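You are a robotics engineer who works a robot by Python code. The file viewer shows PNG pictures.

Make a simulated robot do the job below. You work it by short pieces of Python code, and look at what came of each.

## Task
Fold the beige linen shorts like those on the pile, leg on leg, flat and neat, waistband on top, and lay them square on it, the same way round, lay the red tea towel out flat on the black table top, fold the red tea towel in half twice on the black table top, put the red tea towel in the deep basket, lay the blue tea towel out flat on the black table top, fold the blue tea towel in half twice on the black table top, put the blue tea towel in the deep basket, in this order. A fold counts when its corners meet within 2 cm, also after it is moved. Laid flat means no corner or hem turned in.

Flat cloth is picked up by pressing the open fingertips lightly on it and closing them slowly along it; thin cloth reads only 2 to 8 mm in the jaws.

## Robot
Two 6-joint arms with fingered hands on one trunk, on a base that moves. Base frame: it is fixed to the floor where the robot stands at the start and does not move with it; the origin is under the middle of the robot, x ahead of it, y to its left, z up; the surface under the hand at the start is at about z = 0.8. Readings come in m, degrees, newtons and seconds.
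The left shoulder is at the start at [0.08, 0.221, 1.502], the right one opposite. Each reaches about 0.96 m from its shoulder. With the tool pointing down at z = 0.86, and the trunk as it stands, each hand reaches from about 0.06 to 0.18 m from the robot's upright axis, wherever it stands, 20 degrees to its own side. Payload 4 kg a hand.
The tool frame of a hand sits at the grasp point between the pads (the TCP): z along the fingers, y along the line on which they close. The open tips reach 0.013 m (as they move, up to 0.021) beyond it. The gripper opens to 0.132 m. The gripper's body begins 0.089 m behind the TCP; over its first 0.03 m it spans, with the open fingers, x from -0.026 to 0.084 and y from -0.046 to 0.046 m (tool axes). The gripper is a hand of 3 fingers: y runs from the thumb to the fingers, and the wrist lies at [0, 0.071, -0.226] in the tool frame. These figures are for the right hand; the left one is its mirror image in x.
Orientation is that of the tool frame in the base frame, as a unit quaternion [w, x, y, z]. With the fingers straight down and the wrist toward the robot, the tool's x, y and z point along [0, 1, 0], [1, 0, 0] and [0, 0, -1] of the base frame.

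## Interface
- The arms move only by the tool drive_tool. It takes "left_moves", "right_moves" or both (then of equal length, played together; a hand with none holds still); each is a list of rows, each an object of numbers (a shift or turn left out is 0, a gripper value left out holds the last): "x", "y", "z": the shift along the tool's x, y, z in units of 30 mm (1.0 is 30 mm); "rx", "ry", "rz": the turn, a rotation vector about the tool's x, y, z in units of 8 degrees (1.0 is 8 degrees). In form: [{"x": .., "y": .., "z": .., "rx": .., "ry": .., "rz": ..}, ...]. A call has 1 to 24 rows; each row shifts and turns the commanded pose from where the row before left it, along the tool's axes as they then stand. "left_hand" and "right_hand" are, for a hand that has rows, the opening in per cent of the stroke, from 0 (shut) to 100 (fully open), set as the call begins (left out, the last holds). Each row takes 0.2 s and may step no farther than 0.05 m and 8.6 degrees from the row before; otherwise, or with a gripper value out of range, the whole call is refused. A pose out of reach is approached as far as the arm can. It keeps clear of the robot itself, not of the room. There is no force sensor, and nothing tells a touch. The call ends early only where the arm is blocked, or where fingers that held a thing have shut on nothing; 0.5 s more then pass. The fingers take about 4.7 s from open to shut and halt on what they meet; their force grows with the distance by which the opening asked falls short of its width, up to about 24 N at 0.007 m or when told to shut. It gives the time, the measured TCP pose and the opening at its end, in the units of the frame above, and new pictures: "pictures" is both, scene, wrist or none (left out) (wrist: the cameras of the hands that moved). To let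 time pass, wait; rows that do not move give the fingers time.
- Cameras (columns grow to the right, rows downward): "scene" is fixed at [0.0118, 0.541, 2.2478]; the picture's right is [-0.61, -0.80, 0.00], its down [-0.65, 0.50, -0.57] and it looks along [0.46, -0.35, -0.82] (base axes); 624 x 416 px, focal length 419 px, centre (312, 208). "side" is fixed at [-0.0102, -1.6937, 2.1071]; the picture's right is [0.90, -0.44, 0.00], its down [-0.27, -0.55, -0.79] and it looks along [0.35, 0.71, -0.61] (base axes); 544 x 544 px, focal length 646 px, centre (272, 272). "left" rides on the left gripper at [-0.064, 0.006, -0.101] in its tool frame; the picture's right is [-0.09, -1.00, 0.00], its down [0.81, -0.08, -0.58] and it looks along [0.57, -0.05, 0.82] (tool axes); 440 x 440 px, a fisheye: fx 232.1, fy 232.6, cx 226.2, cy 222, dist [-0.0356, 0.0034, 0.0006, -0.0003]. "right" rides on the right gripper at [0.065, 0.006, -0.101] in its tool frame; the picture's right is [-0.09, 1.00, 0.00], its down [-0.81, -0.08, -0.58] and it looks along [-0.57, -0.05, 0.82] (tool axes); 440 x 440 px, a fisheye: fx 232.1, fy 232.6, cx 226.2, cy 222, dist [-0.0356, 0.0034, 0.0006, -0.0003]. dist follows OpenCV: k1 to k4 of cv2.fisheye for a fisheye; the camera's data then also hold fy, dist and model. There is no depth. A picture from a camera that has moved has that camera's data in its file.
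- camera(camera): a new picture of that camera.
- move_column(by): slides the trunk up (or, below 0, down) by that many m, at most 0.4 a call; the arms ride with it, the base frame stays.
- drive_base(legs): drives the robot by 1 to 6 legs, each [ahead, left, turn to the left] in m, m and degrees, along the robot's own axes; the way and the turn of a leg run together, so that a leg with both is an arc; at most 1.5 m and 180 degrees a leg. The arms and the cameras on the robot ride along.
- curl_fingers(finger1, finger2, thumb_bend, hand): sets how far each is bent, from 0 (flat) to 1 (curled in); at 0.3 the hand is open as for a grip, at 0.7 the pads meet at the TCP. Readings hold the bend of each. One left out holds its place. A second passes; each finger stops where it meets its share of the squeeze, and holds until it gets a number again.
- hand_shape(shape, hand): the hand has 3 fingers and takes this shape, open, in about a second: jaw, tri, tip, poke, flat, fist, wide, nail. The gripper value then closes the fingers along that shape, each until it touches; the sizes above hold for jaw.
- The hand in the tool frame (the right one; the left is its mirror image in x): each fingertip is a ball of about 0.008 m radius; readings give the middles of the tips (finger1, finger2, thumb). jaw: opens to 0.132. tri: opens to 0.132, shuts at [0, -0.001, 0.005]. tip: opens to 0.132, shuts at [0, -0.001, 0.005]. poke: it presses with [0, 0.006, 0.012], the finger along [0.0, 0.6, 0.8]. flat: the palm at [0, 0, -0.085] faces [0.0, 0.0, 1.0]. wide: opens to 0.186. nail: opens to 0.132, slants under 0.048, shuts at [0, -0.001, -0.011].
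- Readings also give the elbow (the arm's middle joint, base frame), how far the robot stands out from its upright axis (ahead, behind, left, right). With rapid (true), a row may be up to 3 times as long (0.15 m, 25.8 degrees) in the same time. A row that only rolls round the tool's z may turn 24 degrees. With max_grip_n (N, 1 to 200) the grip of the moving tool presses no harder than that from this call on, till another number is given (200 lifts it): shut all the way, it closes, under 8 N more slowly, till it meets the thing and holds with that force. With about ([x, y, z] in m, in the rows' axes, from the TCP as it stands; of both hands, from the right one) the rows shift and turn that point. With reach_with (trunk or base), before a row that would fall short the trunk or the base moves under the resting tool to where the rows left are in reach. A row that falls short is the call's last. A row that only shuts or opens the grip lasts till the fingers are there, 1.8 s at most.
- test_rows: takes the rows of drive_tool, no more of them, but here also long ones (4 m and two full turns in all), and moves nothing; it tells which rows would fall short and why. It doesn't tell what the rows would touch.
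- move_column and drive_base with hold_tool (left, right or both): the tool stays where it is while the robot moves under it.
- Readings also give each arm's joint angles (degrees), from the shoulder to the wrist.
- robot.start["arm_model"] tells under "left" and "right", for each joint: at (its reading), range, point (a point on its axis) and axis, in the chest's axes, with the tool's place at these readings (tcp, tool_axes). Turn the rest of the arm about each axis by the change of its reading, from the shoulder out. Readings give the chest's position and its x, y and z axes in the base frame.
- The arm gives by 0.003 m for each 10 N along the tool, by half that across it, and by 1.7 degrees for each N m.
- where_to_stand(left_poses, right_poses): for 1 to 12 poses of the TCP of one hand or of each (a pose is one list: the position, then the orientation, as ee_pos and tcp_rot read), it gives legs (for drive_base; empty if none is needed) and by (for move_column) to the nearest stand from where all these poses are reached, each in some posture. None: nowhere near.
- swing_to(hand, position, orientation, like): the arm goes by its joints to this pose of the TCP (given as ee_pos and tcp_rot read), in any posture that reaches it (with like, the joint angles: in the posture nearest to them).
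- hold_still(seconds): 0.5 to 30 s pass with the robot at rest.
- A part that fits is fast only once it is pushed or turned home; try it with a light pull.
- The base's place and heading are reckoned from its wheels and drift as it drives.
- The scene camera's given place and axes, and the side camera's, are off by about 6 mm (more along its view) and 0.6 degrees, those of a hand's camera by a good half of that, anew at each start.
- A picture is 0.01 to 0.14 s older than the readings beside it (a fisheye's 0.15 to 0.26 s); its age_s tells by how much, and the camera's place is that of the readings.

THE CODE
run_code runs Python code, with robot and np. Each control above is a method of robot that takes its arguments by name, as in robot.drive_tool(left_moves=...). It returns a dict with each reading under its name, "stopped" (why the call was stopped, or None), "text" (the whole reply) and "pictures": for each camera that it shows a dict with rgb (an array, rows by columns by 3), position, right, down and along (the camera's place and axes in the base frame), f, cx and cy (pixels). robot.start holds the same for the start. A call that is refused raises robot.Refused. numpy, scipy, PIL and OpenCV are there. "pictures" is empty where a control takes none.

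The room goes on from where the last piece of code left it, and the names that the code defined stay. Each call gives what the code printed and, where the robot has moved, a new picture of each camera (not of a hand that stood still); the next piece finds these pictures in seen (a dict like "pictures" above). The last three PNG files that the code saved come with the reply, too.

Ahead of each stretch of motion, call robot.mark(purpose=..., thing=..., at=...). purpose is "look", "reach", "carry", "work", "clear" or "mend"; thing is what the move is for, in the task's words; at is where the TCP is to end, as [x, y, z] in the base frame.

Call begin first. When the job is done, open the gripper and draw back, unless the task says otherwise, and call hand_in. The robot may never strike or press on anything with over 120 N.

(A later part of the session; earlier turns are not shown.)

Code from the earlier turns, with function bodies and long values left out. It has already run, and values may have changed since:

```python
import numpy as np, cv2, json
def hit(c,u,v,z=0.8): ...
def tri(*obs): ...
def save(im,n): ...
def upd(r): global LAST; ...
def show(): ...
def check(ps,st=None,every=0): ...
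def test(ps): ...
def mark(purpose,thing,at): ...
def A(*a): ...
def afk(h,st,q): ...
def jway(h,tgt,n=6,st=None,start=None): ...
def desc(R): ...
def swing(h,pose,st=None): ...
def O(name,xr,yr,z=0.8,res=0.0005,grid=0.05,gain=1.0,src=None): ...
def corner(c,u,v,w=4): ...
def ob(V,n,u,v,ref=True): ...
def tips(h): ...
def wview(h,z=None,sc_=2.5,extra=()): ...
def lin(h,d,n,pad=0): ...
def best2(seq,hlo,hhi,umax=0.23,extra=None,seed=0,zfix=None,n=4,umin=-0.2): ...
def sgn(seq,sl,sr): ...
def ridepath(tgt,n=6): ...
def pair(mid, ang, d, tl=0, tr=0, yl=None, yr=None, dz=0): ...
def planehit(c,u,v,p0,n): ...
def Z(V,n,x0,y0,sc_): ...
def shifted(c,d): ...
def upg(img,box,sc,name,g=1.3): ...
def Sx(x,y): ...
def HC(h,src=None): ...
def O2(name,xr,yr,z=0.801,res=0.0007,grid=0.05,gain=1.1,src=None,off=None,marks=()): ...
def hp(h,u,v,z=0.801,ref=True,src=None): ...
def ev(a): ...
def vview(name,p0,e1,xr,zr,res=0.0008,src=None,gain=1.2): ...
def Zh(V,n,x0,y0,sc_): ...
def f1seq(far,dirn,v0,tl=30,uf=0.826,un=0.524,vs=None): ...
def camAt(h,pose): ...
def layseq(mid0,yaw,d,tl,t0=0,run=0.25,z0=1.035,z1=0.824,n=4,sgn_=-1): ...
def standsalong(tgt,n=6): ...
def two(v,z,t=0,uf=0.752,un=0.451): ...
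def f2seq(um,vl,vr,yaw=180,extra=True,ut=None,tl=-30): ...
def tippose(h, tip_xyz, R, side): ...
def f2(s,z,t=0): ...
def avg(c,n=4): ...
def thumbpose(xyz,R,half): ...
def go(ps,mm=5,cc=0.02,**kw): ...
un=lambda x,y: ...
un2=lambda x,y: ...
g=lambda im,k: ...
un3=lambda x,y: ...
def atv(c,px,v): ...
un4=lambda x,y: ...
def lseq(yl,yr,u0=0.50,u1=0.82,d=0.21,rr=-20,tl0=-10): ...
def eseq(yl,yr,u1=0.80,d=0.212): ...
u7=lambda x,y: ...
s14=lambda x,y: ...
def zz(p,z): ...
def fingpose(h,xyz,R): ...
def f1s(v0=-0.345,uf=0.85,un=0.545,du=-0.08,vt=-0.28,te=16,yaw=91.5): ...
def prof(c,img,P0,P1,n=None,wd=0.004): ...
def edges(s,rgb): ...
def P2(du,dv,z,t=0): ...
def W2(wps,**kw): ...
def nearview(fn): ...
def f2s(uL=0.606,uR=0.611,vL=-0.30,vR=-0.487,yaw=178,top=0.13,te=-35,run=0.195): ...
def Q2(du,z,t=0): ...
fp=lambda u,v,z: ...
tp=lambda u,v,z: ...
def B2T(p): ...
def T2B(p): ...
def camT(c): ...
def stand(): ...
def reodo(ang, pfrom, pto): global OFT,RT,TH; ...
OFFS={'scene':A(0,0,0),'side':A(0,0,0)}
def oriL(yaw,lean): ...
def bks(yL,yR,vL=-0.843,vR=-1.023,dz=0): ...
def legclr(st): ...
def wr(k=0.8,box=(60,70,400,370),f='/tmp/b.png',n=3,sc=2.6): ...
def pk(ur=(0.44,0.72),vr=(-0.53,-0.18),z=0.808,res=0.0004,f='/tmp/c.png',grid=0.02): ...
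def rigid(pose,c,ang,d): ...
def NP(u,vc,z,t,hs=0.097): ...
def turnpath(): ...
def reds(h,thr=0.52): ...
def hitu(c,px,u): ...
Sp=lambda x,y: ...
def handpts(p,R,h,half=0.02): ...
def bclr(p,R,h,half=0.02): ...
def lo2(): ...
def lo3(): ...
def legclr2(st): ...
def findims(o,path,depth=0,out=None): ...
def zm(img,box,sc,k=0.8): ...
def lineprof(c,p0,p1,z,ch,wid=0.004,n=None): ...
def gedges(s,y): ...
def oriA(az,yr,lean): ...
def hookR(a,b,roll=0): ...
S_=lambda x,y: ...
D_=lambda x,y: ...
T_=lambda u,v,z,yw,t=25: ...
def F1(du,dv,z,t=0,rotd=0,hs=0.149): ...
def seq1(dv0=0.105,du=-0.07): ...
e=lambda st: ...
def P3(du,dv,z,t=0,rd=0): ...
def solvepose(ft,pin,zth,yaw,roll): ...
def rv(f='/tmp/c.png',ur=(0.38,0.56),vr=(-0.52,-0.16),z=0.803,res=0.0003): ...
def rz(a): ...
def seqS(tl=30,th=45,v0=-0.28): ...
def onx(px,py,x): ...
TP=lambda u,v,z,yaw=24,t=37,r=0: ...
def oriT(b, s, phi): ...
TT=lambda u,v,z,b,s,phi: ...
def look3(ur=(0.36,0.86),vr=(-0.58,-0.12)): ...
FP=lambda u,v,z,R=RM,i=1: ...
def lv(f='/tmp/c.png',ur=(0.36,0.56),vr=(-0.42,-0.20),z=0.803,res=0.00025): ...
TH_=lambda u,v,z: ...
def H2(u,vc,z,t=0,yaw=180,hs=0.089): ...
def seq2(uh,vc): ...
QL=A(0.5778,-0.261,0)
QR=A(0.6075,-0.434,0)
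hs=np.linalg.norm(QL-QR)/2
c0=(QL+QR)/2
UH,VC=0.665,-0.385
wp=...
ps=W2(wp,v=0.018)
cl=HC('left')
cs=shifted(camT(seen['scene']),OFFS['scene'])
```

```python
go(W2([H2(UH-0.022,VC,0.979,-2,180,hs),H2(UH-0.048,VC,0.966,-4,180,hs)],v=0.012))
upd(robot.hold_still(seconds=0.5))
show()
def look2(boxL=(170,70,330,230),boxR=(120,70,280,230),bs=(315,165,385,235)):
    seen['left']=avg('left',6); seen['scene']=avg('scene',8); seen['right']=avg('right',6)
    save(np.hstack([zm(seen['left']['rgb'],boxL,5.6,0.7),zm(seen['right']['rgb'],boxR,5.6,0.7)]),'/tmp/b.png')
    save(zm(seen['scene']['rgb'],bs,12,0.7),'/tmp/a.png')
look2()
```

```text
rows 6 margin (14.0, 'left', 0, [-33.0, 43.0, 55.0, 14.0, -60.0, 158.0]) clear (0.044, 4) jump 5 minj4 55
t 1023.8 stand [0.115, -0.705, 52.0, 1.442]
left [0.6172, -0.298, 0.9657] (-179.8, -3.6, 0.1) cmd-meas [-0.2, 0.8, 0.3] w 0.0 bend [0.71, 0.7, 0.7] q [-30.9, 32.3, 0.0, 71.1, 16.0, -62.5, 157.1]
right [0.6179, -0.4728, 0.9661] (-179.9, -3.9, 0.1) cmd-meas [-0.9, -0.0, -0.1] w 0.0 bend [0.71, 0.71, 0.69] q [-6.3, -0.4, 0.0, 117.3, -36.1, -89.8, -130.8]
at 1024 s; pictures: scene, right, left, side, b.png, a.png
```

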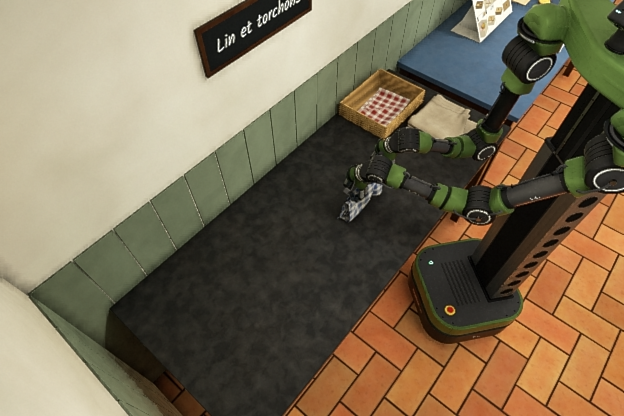

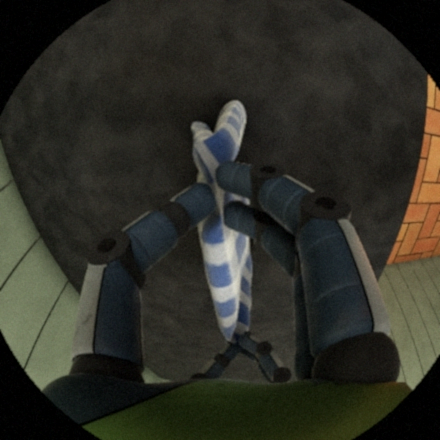

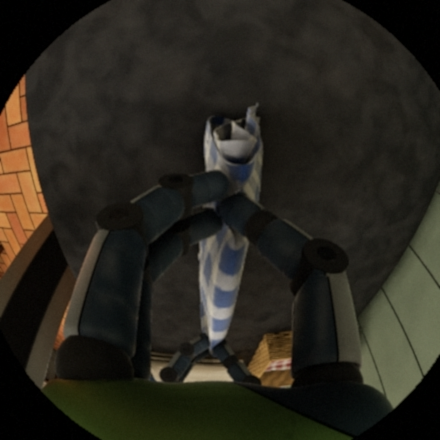

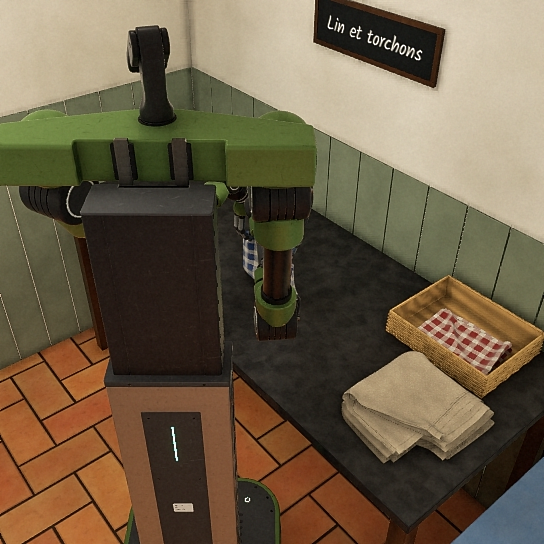

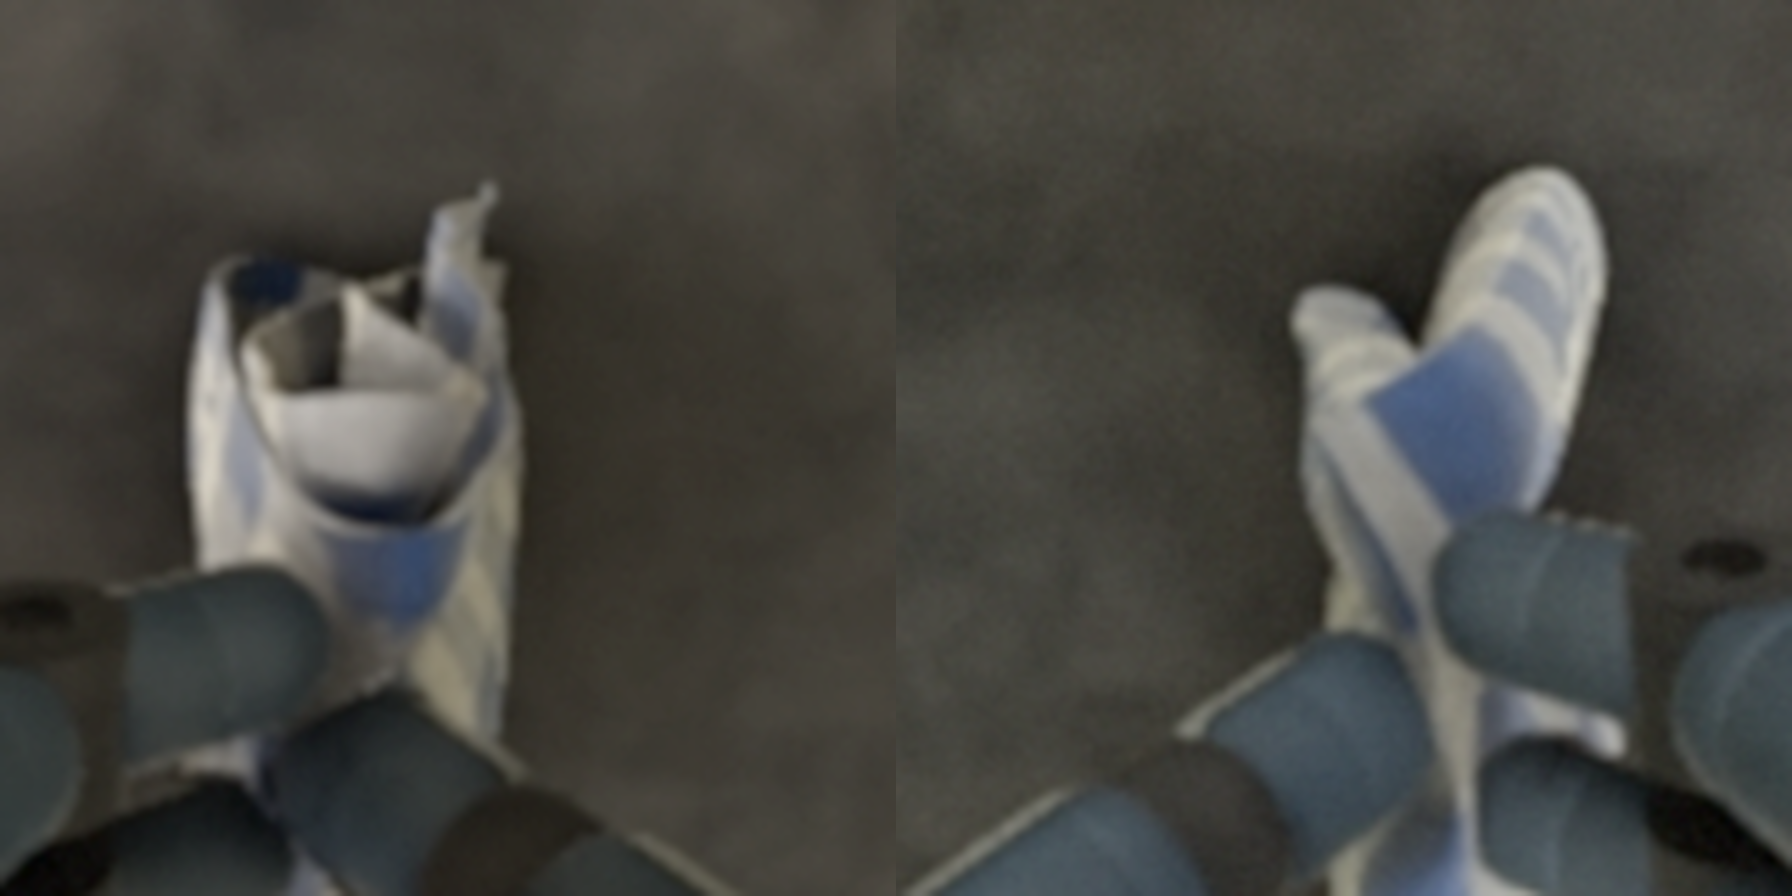

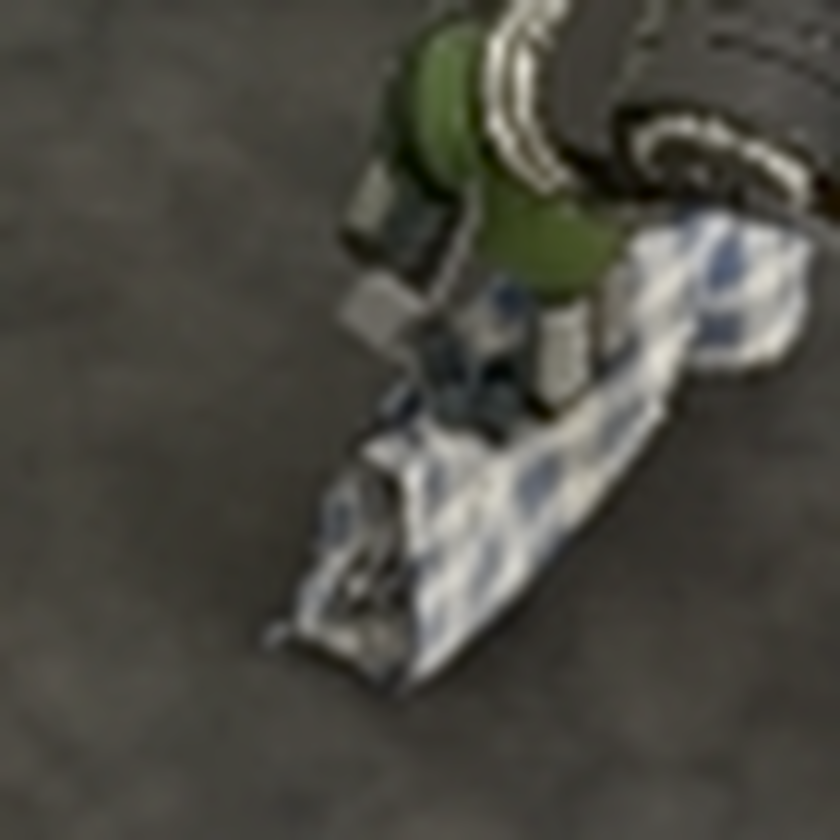

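```python
go(W2([H2(UH-0.072,VC,0.952,-7,180,hs)],v=0.008))
upd(robot.hold_still(seconds=0.5))
show()
look2(bs=(320,165,400,245))
```

```text
rows 5 margin (15.7, 'left', 0, [-31.0, 32.0, 71.0, 17.0, -61.0, 156.0]) clear (0.043, 4) jump 2 minj4 71
t 1025.8 stand [0.115, -0.705, 52.0, 1.442]
left [0.5931, -0.2974, 0.9519] (-179.8, -6.9, 0.2) cmd-meas [-0.1, 0.2, 0.1] w 0.0 bend [0.71, 0.7, 0.7] q [-29.5, 26.2, 0.0, 77.8, 18.4, -60.6, 155.2]
right [0.5935, -0.4728, 0.9524] (-179.8, -6.7, -0.1) cmd-meas [-0.5, 0.1, -0.4] w 0.0 bend [0.71, 0.71, 0.69] q [-11.2, -4.0, 0.0, 117.9, -40.4, -88.5, -125.4]
at 1026 s; pictures: scene, right, left, side, b.png, a.png
```

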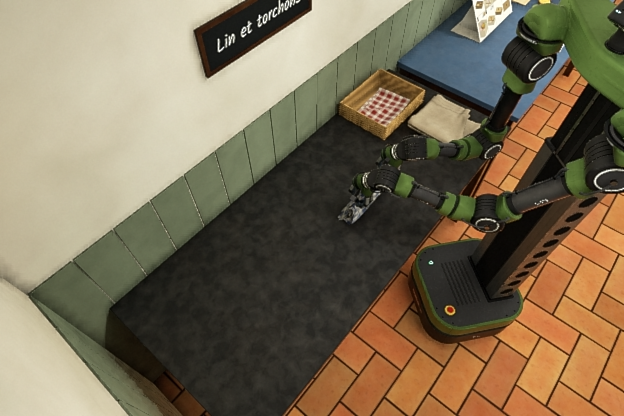

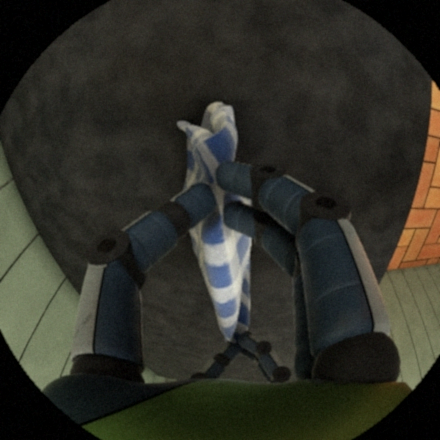

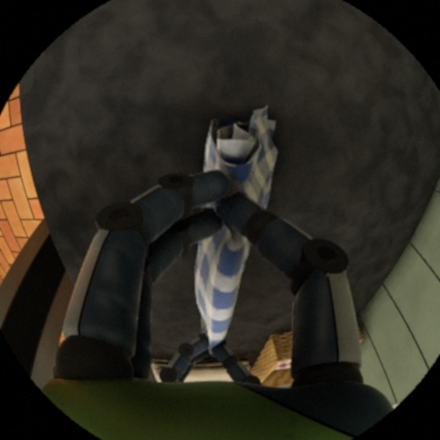

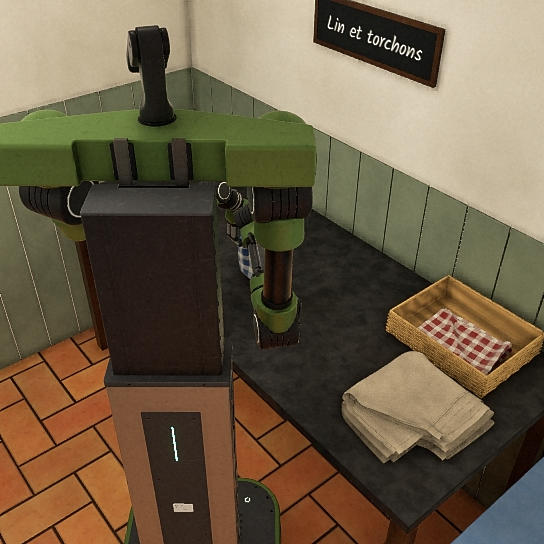

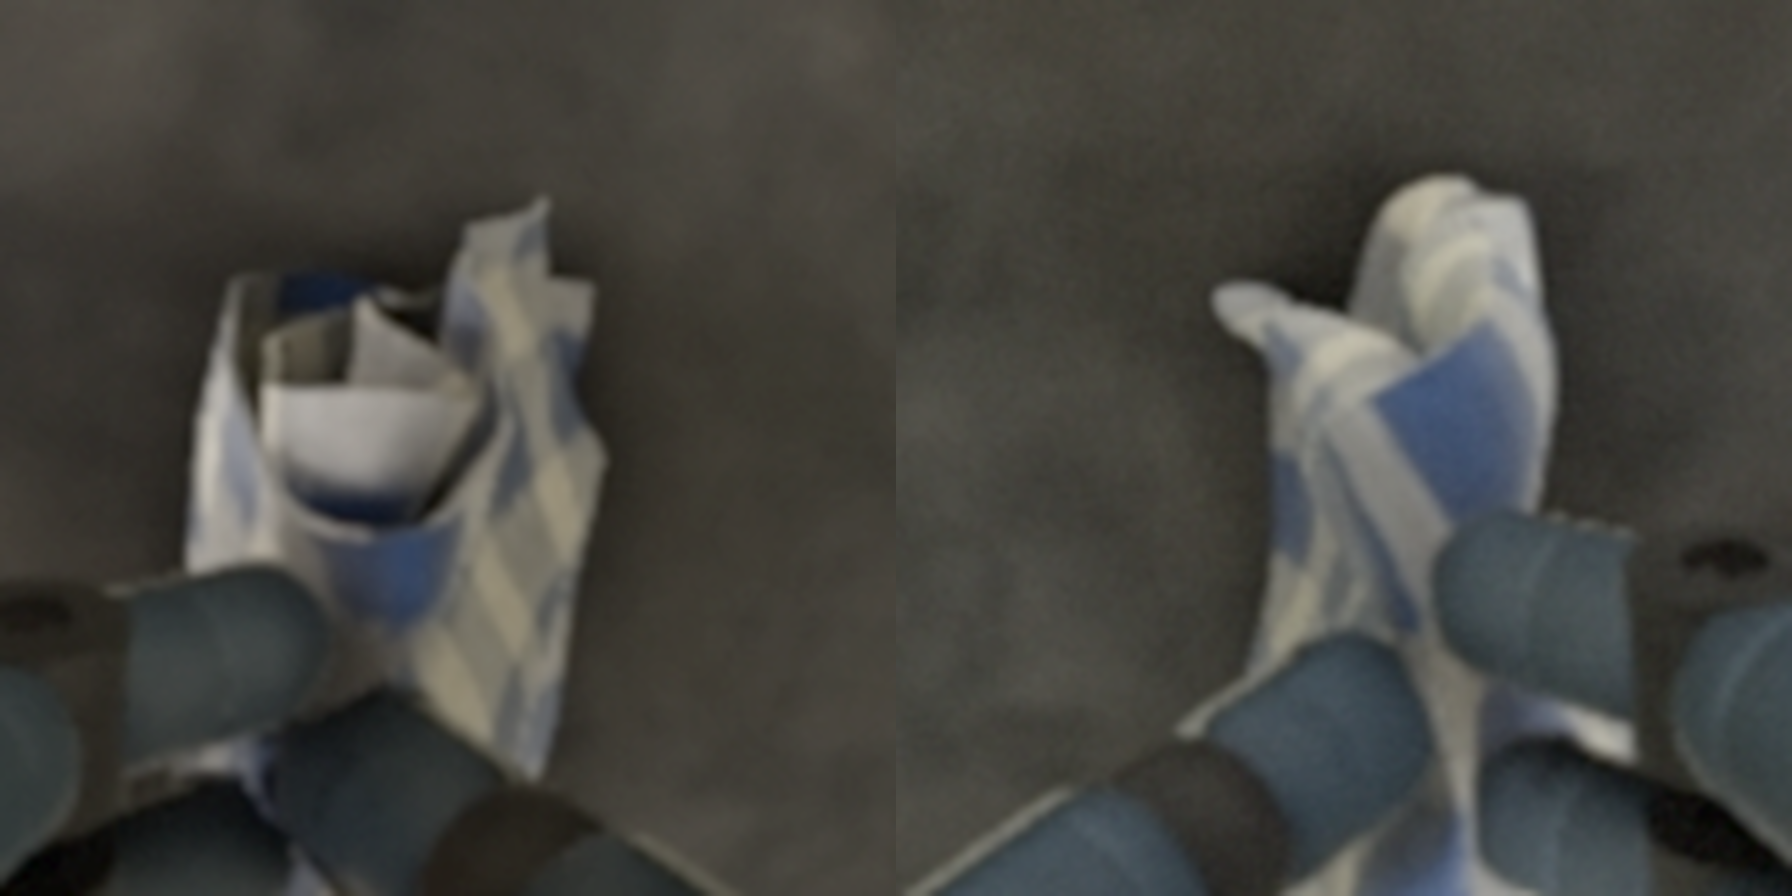

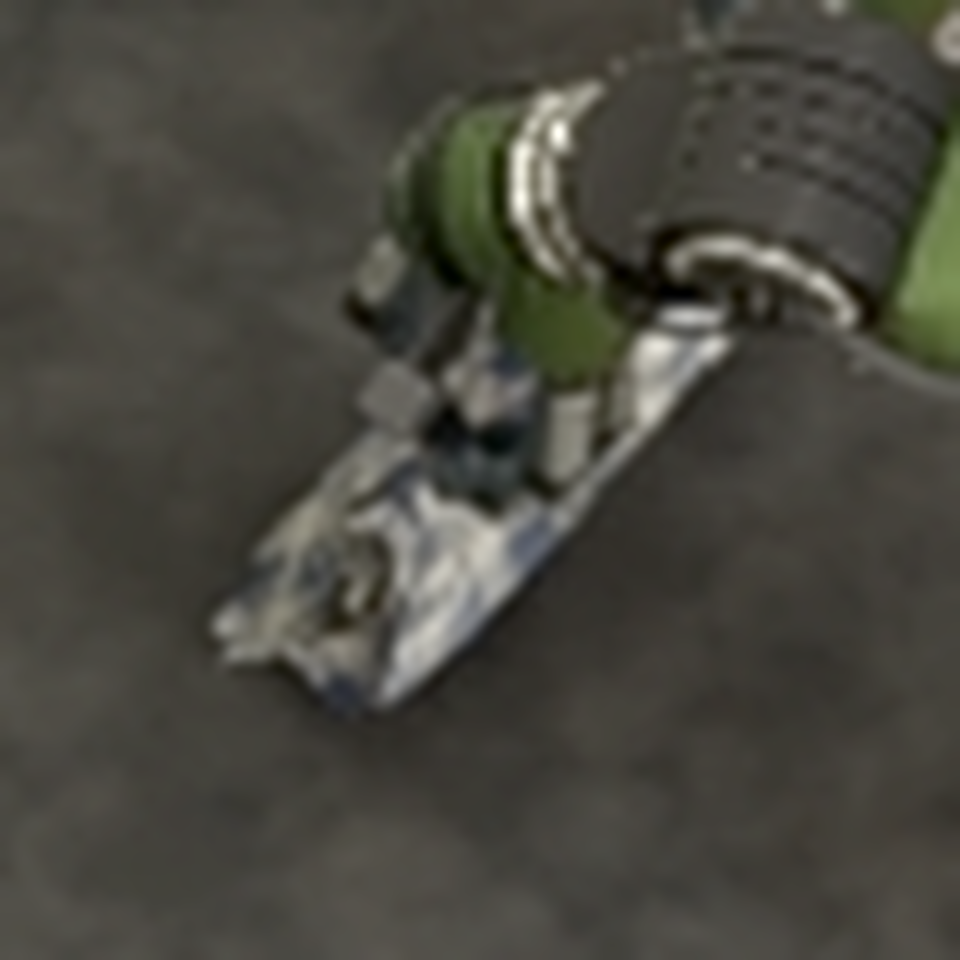

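```python
cl=HC('left'); cr=HC('right'); cs=shifted(camT(seen['scene']),OFFS['scene'])
print(cl['position'],cr['position'])
for nm,a in(('near-top',(276,121)),('far-top',(267.5,105.5)),('inner',(234,123)),('knee',(211,119))):
    print(nm,[np.round(hit(cl,*a,z),3).tolist() for z in(0.802,0.815,0.83)])
print(tri((cl,267.5,105.5),(cs,320+228/12,165+660/12)),tri((cl,276,121),(cs,320+215/12,165+622/12)))
for nm,a in(('far tube',(177,123.6)),('near tube',(217,102))):
    print(nm,[np.round(hit(cr,*a,z),3).tolist() for z in(0.802,0.815,0.83)])
save(np.hstack([zm(seen['left']['rgb'],(170,80,320,370),3.2,0.65),zm(seen['right']['rgb'],(150,80,300,370),3.2,0.65)]),'/tmp/b.png')
seen['side']=avg('side',6); save(zm(seen['side']['rgb'],(225,215,305,325),9,0.7),'/tmp/a.png')
```

```text
[ 0.5765916  -0.23360525  1.05191612] [ 0.57454041 -0.53396559  1.05416674]
near-top [[0.667, -0.273, 0.802], [0.662, -0.271, 0.815], [0.657, -0.269, 0.83]]
far-top [[0.654, -0.256, 0.802], [0.65, -0.255, 0.815], [0.646, -0.254, 0.83]]
inner [[0.62, -0.281, 0.802], [0.617, -0.278, 0.815], [0.615, -0.275, 0.83]]
knee [[0.594, -0.278, 0.802], [0.594, -0.276, 0.815], [0.592, -0.273, 0.83]]
(array([ 0.64360509, -0.25338961,  0.83516592]), [0.0004, 0.0004]) (array([ 0.66026897, -0.26984996,  0.82207815]), [0.0005, 0.0005])
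far tube [[0.664, -0.489, 0.802], [0.66, -0.492, 0.815], [0.654, -0.494, 0.83]]
near tube [[0.616, -0.509, 0.802], [0.614, -0.51, 0.815], [0.611, -0.512, 0.83]]
at 1026 s; pictures: b.png, a.png
```

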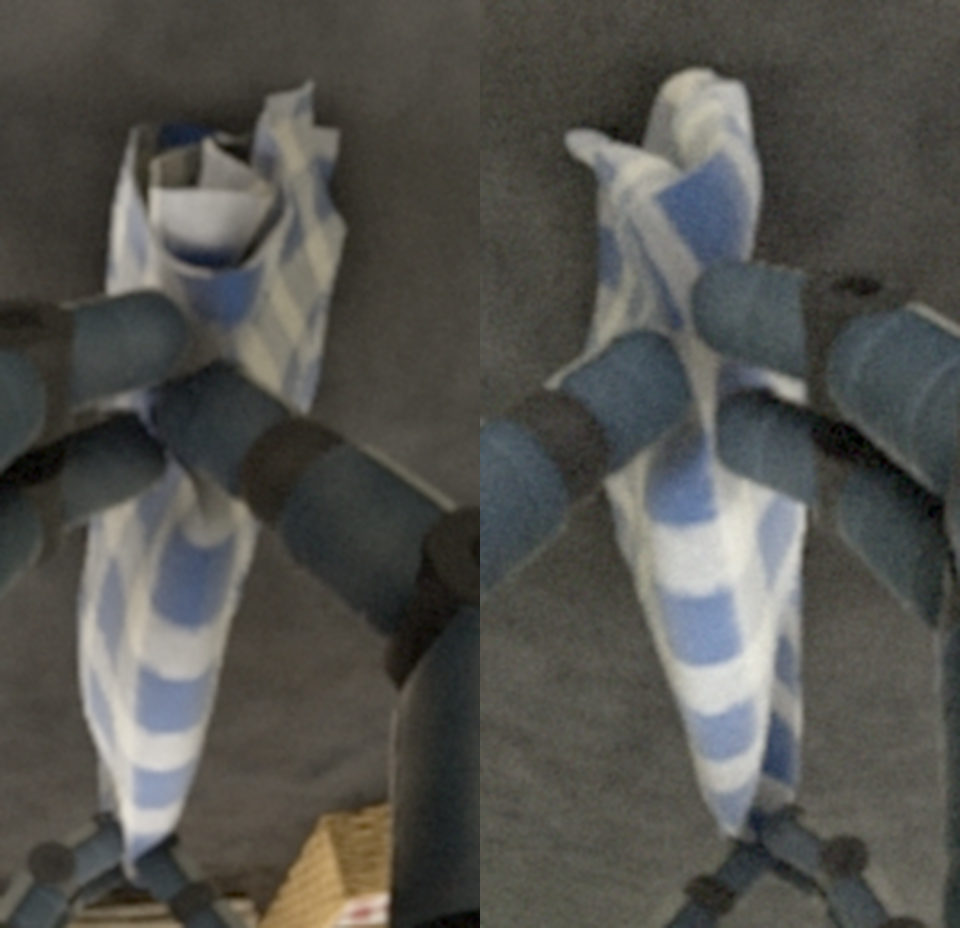

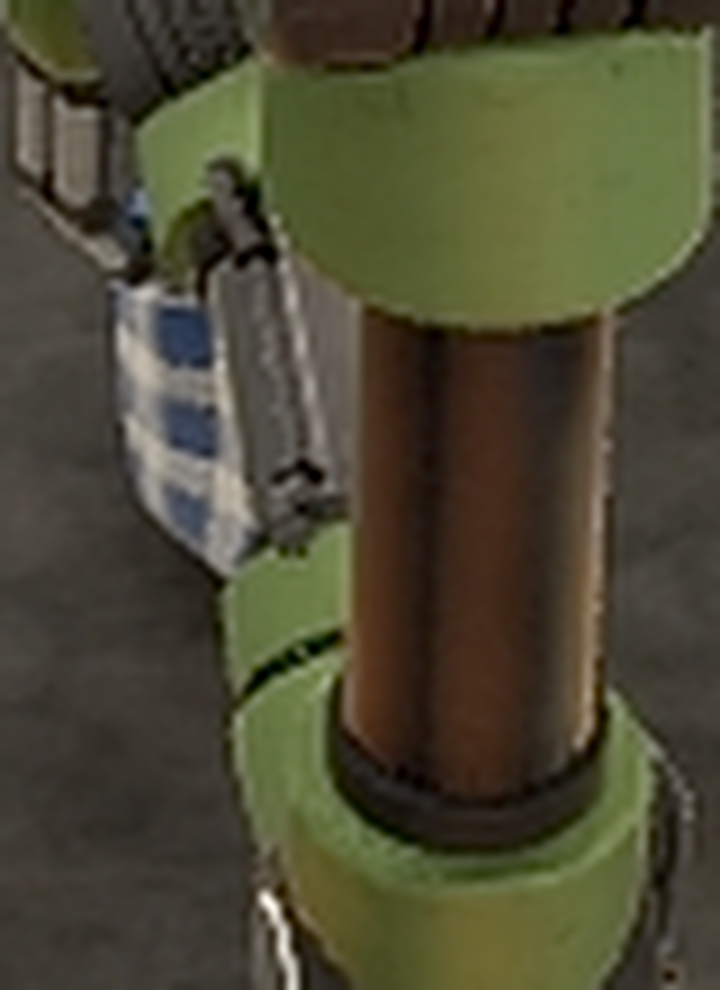

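```python
go(W2([H2(0.570,VC-0.003,0.927,-13,180,hs),H2(0.545,VC-0.005,0.900,-20,180,hs)],v=0.012))
upd(robot.hold_still(seconds=0.4))
show()
look2(boxL=(170,60,350,240),boxR=(100,60,280,240),bs=(320,165,410,255))
```

```text
rows 8 margin (17.9, 'left', 0, [-29.0, 25.0, 78.0, 19.0, -59.0, 154.0]) clear (0.037, 7) jump 3 minj4 78
Traceback (most recent call last):
  File "code494", line 2, in <module>
    upd(robot.hold_still(seconds=0.4))
        ~~~~~~~~~~~~~~~~^^^^^^^^^^^^^
Refused: 0.4 is not a number from 0.5 to 30
at 1028 s; pictures: scene, right, left, side
```

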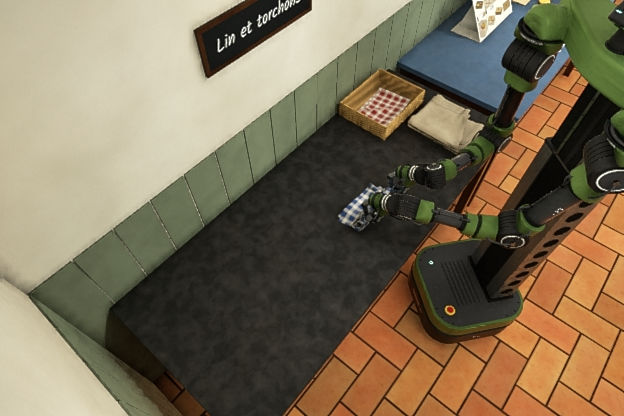

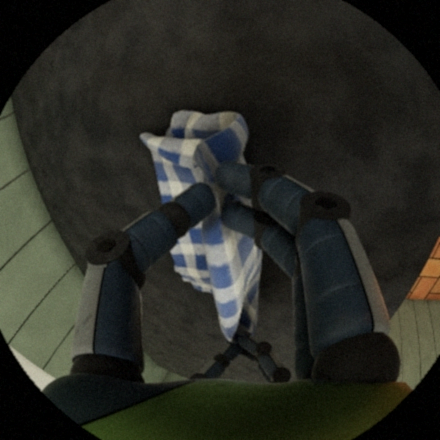

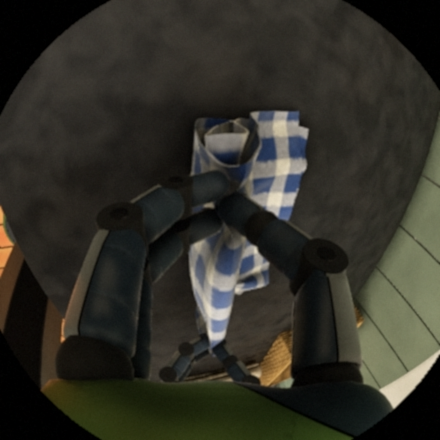

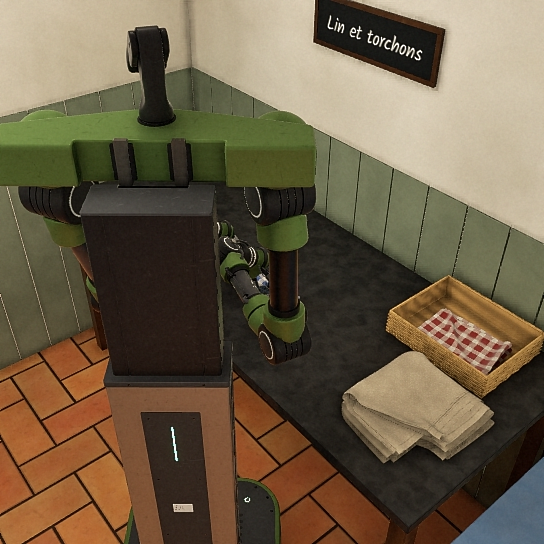

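```python
show()
look2(boxL=(170,80,330,240),boxR=(120,80,280,240),bs=(325,170,405,250))
save(np.hstack([O2('left',(0.50,0.70),(-0.40,-0.22),z=0.805,res=0.00025,grid=0.02),O2('right',(0.50,0.70),(-0.56,-0.38),z=0.805,res=0.00025,grid=0.02)]),'/tmp/c.png')
```

```text
t 1028.0 stand [0.115, -0.705, 52.0, 1.442]
left [0.5449, -0.3022, 0.8999] (-179.8, -19.8, -0.0) cmd-meas [0.1, 0.0, 0.1] w 0.0 bend [0.71, 0.7, 0.7] q [-25.6, 11.1, 0.0, 86.5, 32.3, -45.2, 142.0]
right [0.5453, -0.478, 0.9002] (-180.0, -19.8, 0.1) cmd-meas [-0.3, 0.2, -0.2] w 0.0 bend [0.71, 0.71, 0.69] q [-26.8, -11.7, 0.0, 111.7, -58.3, -85.4, -104.4]
at 1028 s; pictures: b.png, a.png, c.png
```

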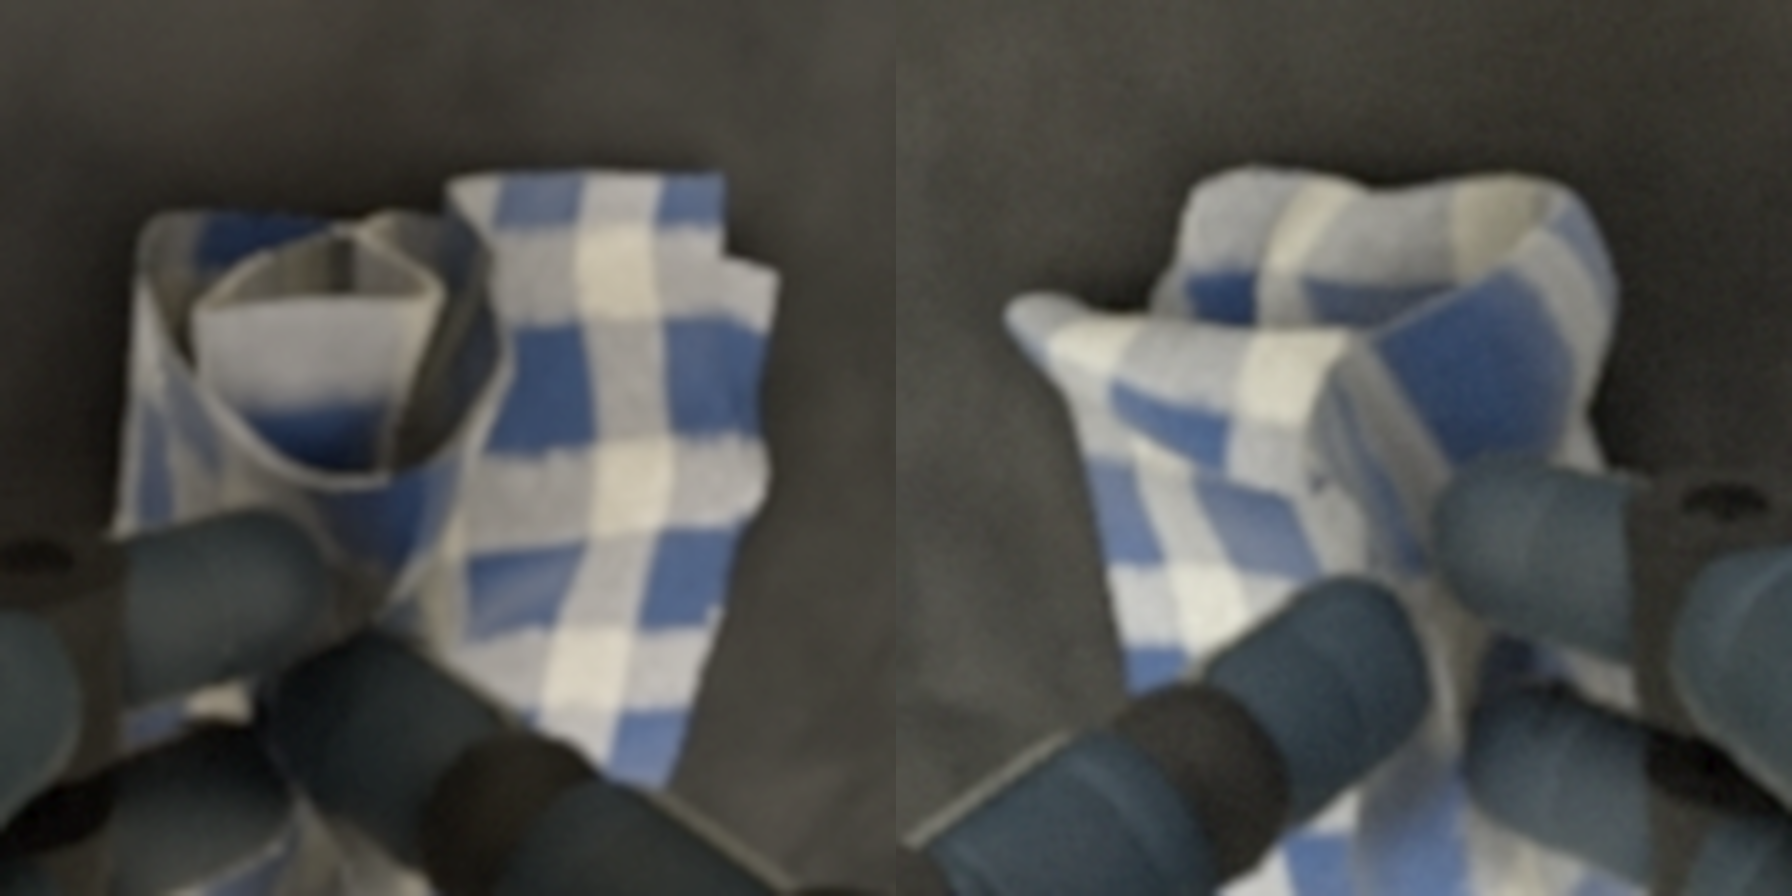

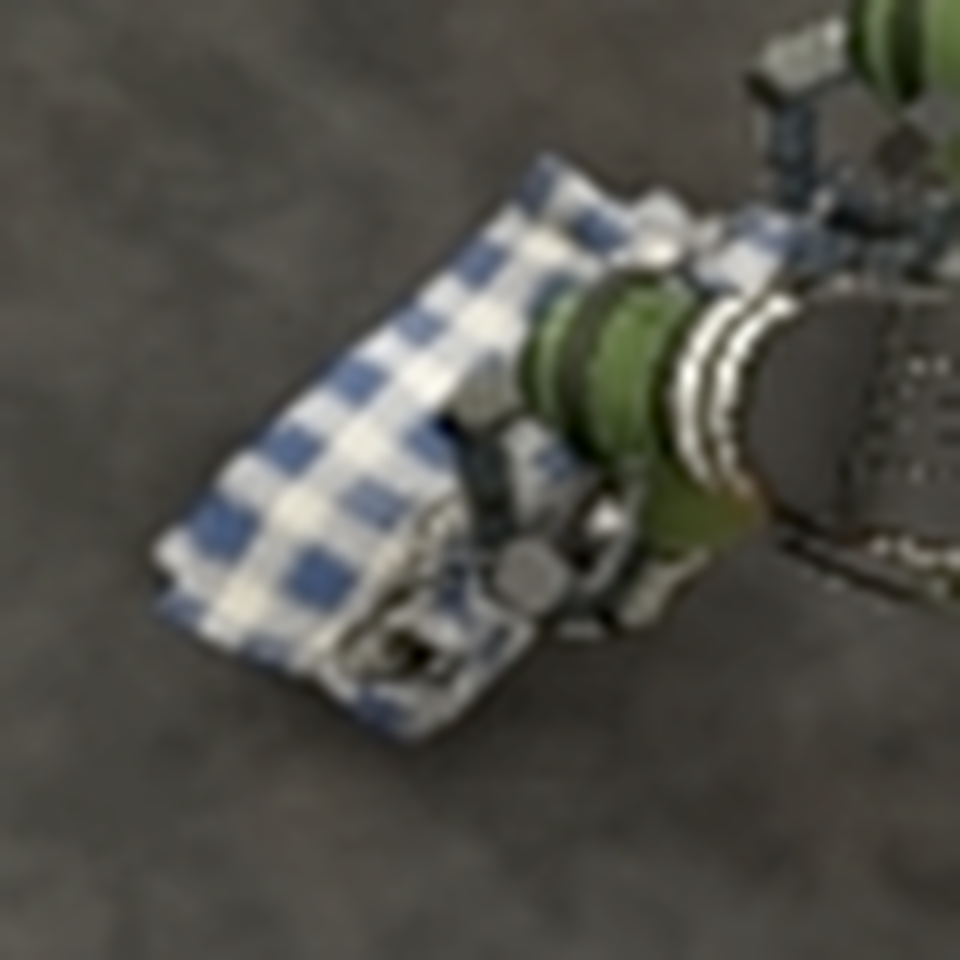

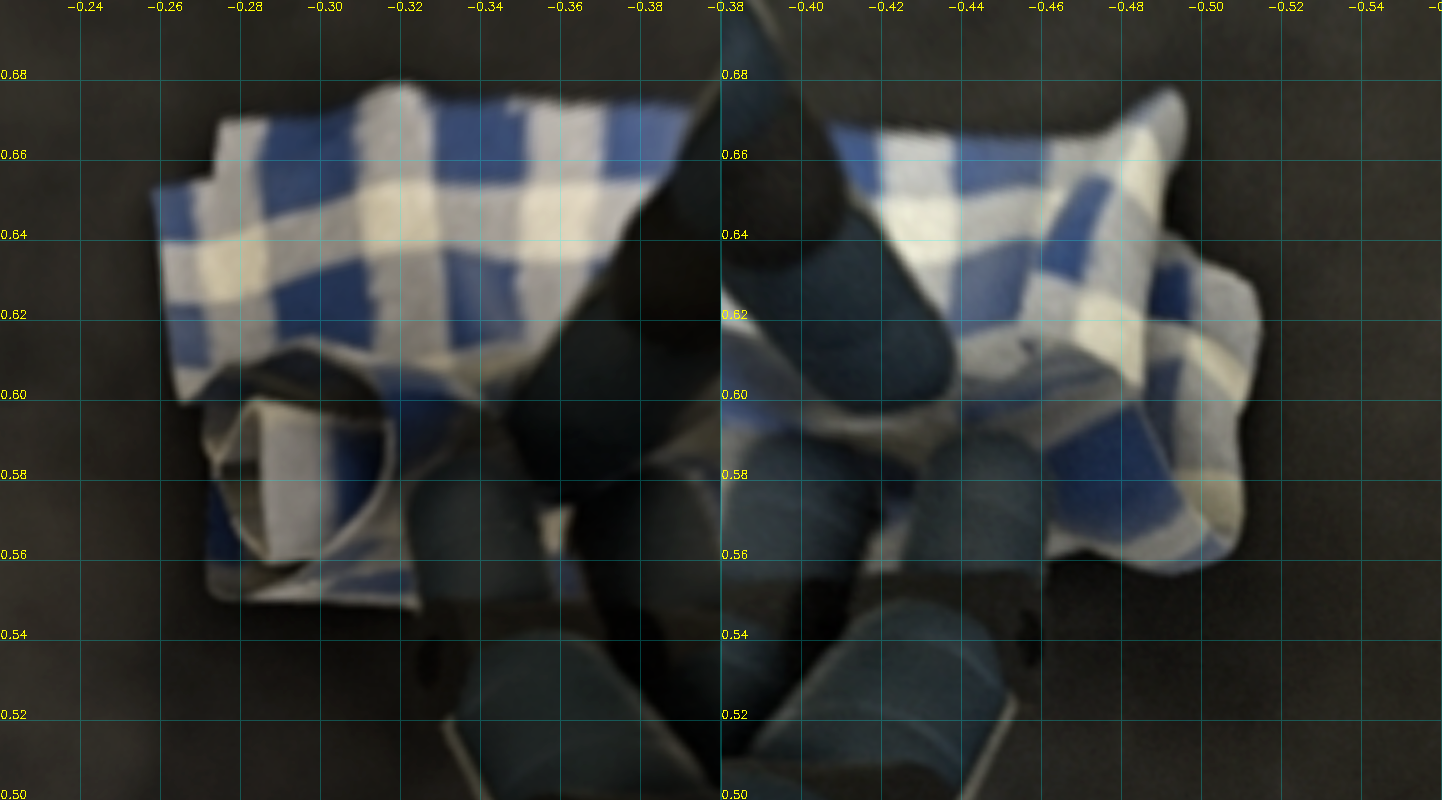

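```python
V_=VC-0.005
wpA=[H2(0.565,V_,0.935,-12,180,hs),H2(0.59,V_,0.968,-5,180,hs),H2(0.555,V_,0.952,-9,180,hs)]
wpB=[H2(0.495,V_,0.902,-20,180,hs),H2(0.442,V_,0.852,-31,180,hs),H2(0.422,V_,0.832,-38,180,hs)]
check(W2(wpA+wpB,v=0.02),every=4)
```

```text
0 {'left': [-26.0, 13.0, 86.0, 30.0, -48.0, 145.0], 'right': [-24.0, -12.0, 113.0, -56.0, -85.0, -107.0]} 0.038
4 {'left': [-30.0, 26.0, 80.0, 17.0, -64.0, 156.0], 'right': [-11.0, -4.0, 120.0, -40.0, -91.0, -127.0]} 0.043
8 {'left': [-25.0, 11.0, 93.0, 27.0, -54.0, 147.0], 'right': [-28.0, -12.0, 117.0, -54.0, -91.0, -109.0]} 0.037
12 {'left': [-19.0, -2.0, 95.0, 48.0, -42.0, 126.0], 'right': [-45.0, -13.0, 105.0, -65.0, -97.0, -89.0]} 0.027
16 {'left': [-11.0, -9.0, 88.0, 84.0, -40.0, 88.0], 'right': [-59.0, -8.0, 87.0, -73.0, -107.0, -74.0]} 0.017
rows 17 margin (7.7, 'right', 16, [-59.0, -8.0, 87.0, -73.0, -107.0, -74.0]) clear (0.017, 16) jump 12 minj4 80
at 1028 s; pictures: none, as the robot has not moved
```

```python
wpA=[H2(0.580,V_,0.935,-12,180,hs),H2(0.625,V_,0.974,-3,180,hs),H2(0.605,V_,0.967,-6,180,hs),H2(0.570,V_,0.947,-11,180,hs),H2(0.535,V_,0.920,-17,180,hs)]
mark('work',"blue tea towel's second fold",A(0.455,V_,0.83))
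go(W2(wpA,v=0.016))
show()
look2(boxL=(170,80,330,240),boxR=(120,80,280,240),bs=(325,170,405,250))
save(np.hstack([O2('left',(0.48,0.68),(-0.40,-0.22),z=0.805,res=0.00025,grid=0.02),O2('right',(0.48,0.68),(-0.56,-0.38),z=0.805,res=0.00025,grid=0.02)]),'/tmp/c.png')
```

```text
rows 15 margin (14.9, 'left', 7, [-31.0, 32.0, 72.0, 16.0, -62.0, 157.0]) clear (0.038, 14) jump 5 minj4 71
t 1031.5 stand [0.115, -0.705, 52.0, 1.442]
left [0.5353, -0.3026, 0.9198] (-179.9, -16.8, 0.1) cmd-meas [-0.3, 0.4, 0.2] w 0.0 bend [0.71, 0.7, 0.7] q [-25.6, 11.5, 0.0, 90.5, 28.1, -51.6, 146.7]
right [0.5355, -0.4784, 0.9196] (-179.9, -16.8, 0.2) cmd-meas [-0.5, 0.6, 0.4] w 0.0 bend [0.71, 0.71, 0.69] q [-26.8, -11.3, 0.0, 115.8, -55.2, -88.7, -108.4]
at 1032 s; pictures: scene, right, left, side, b.png, a.png, c.png
```

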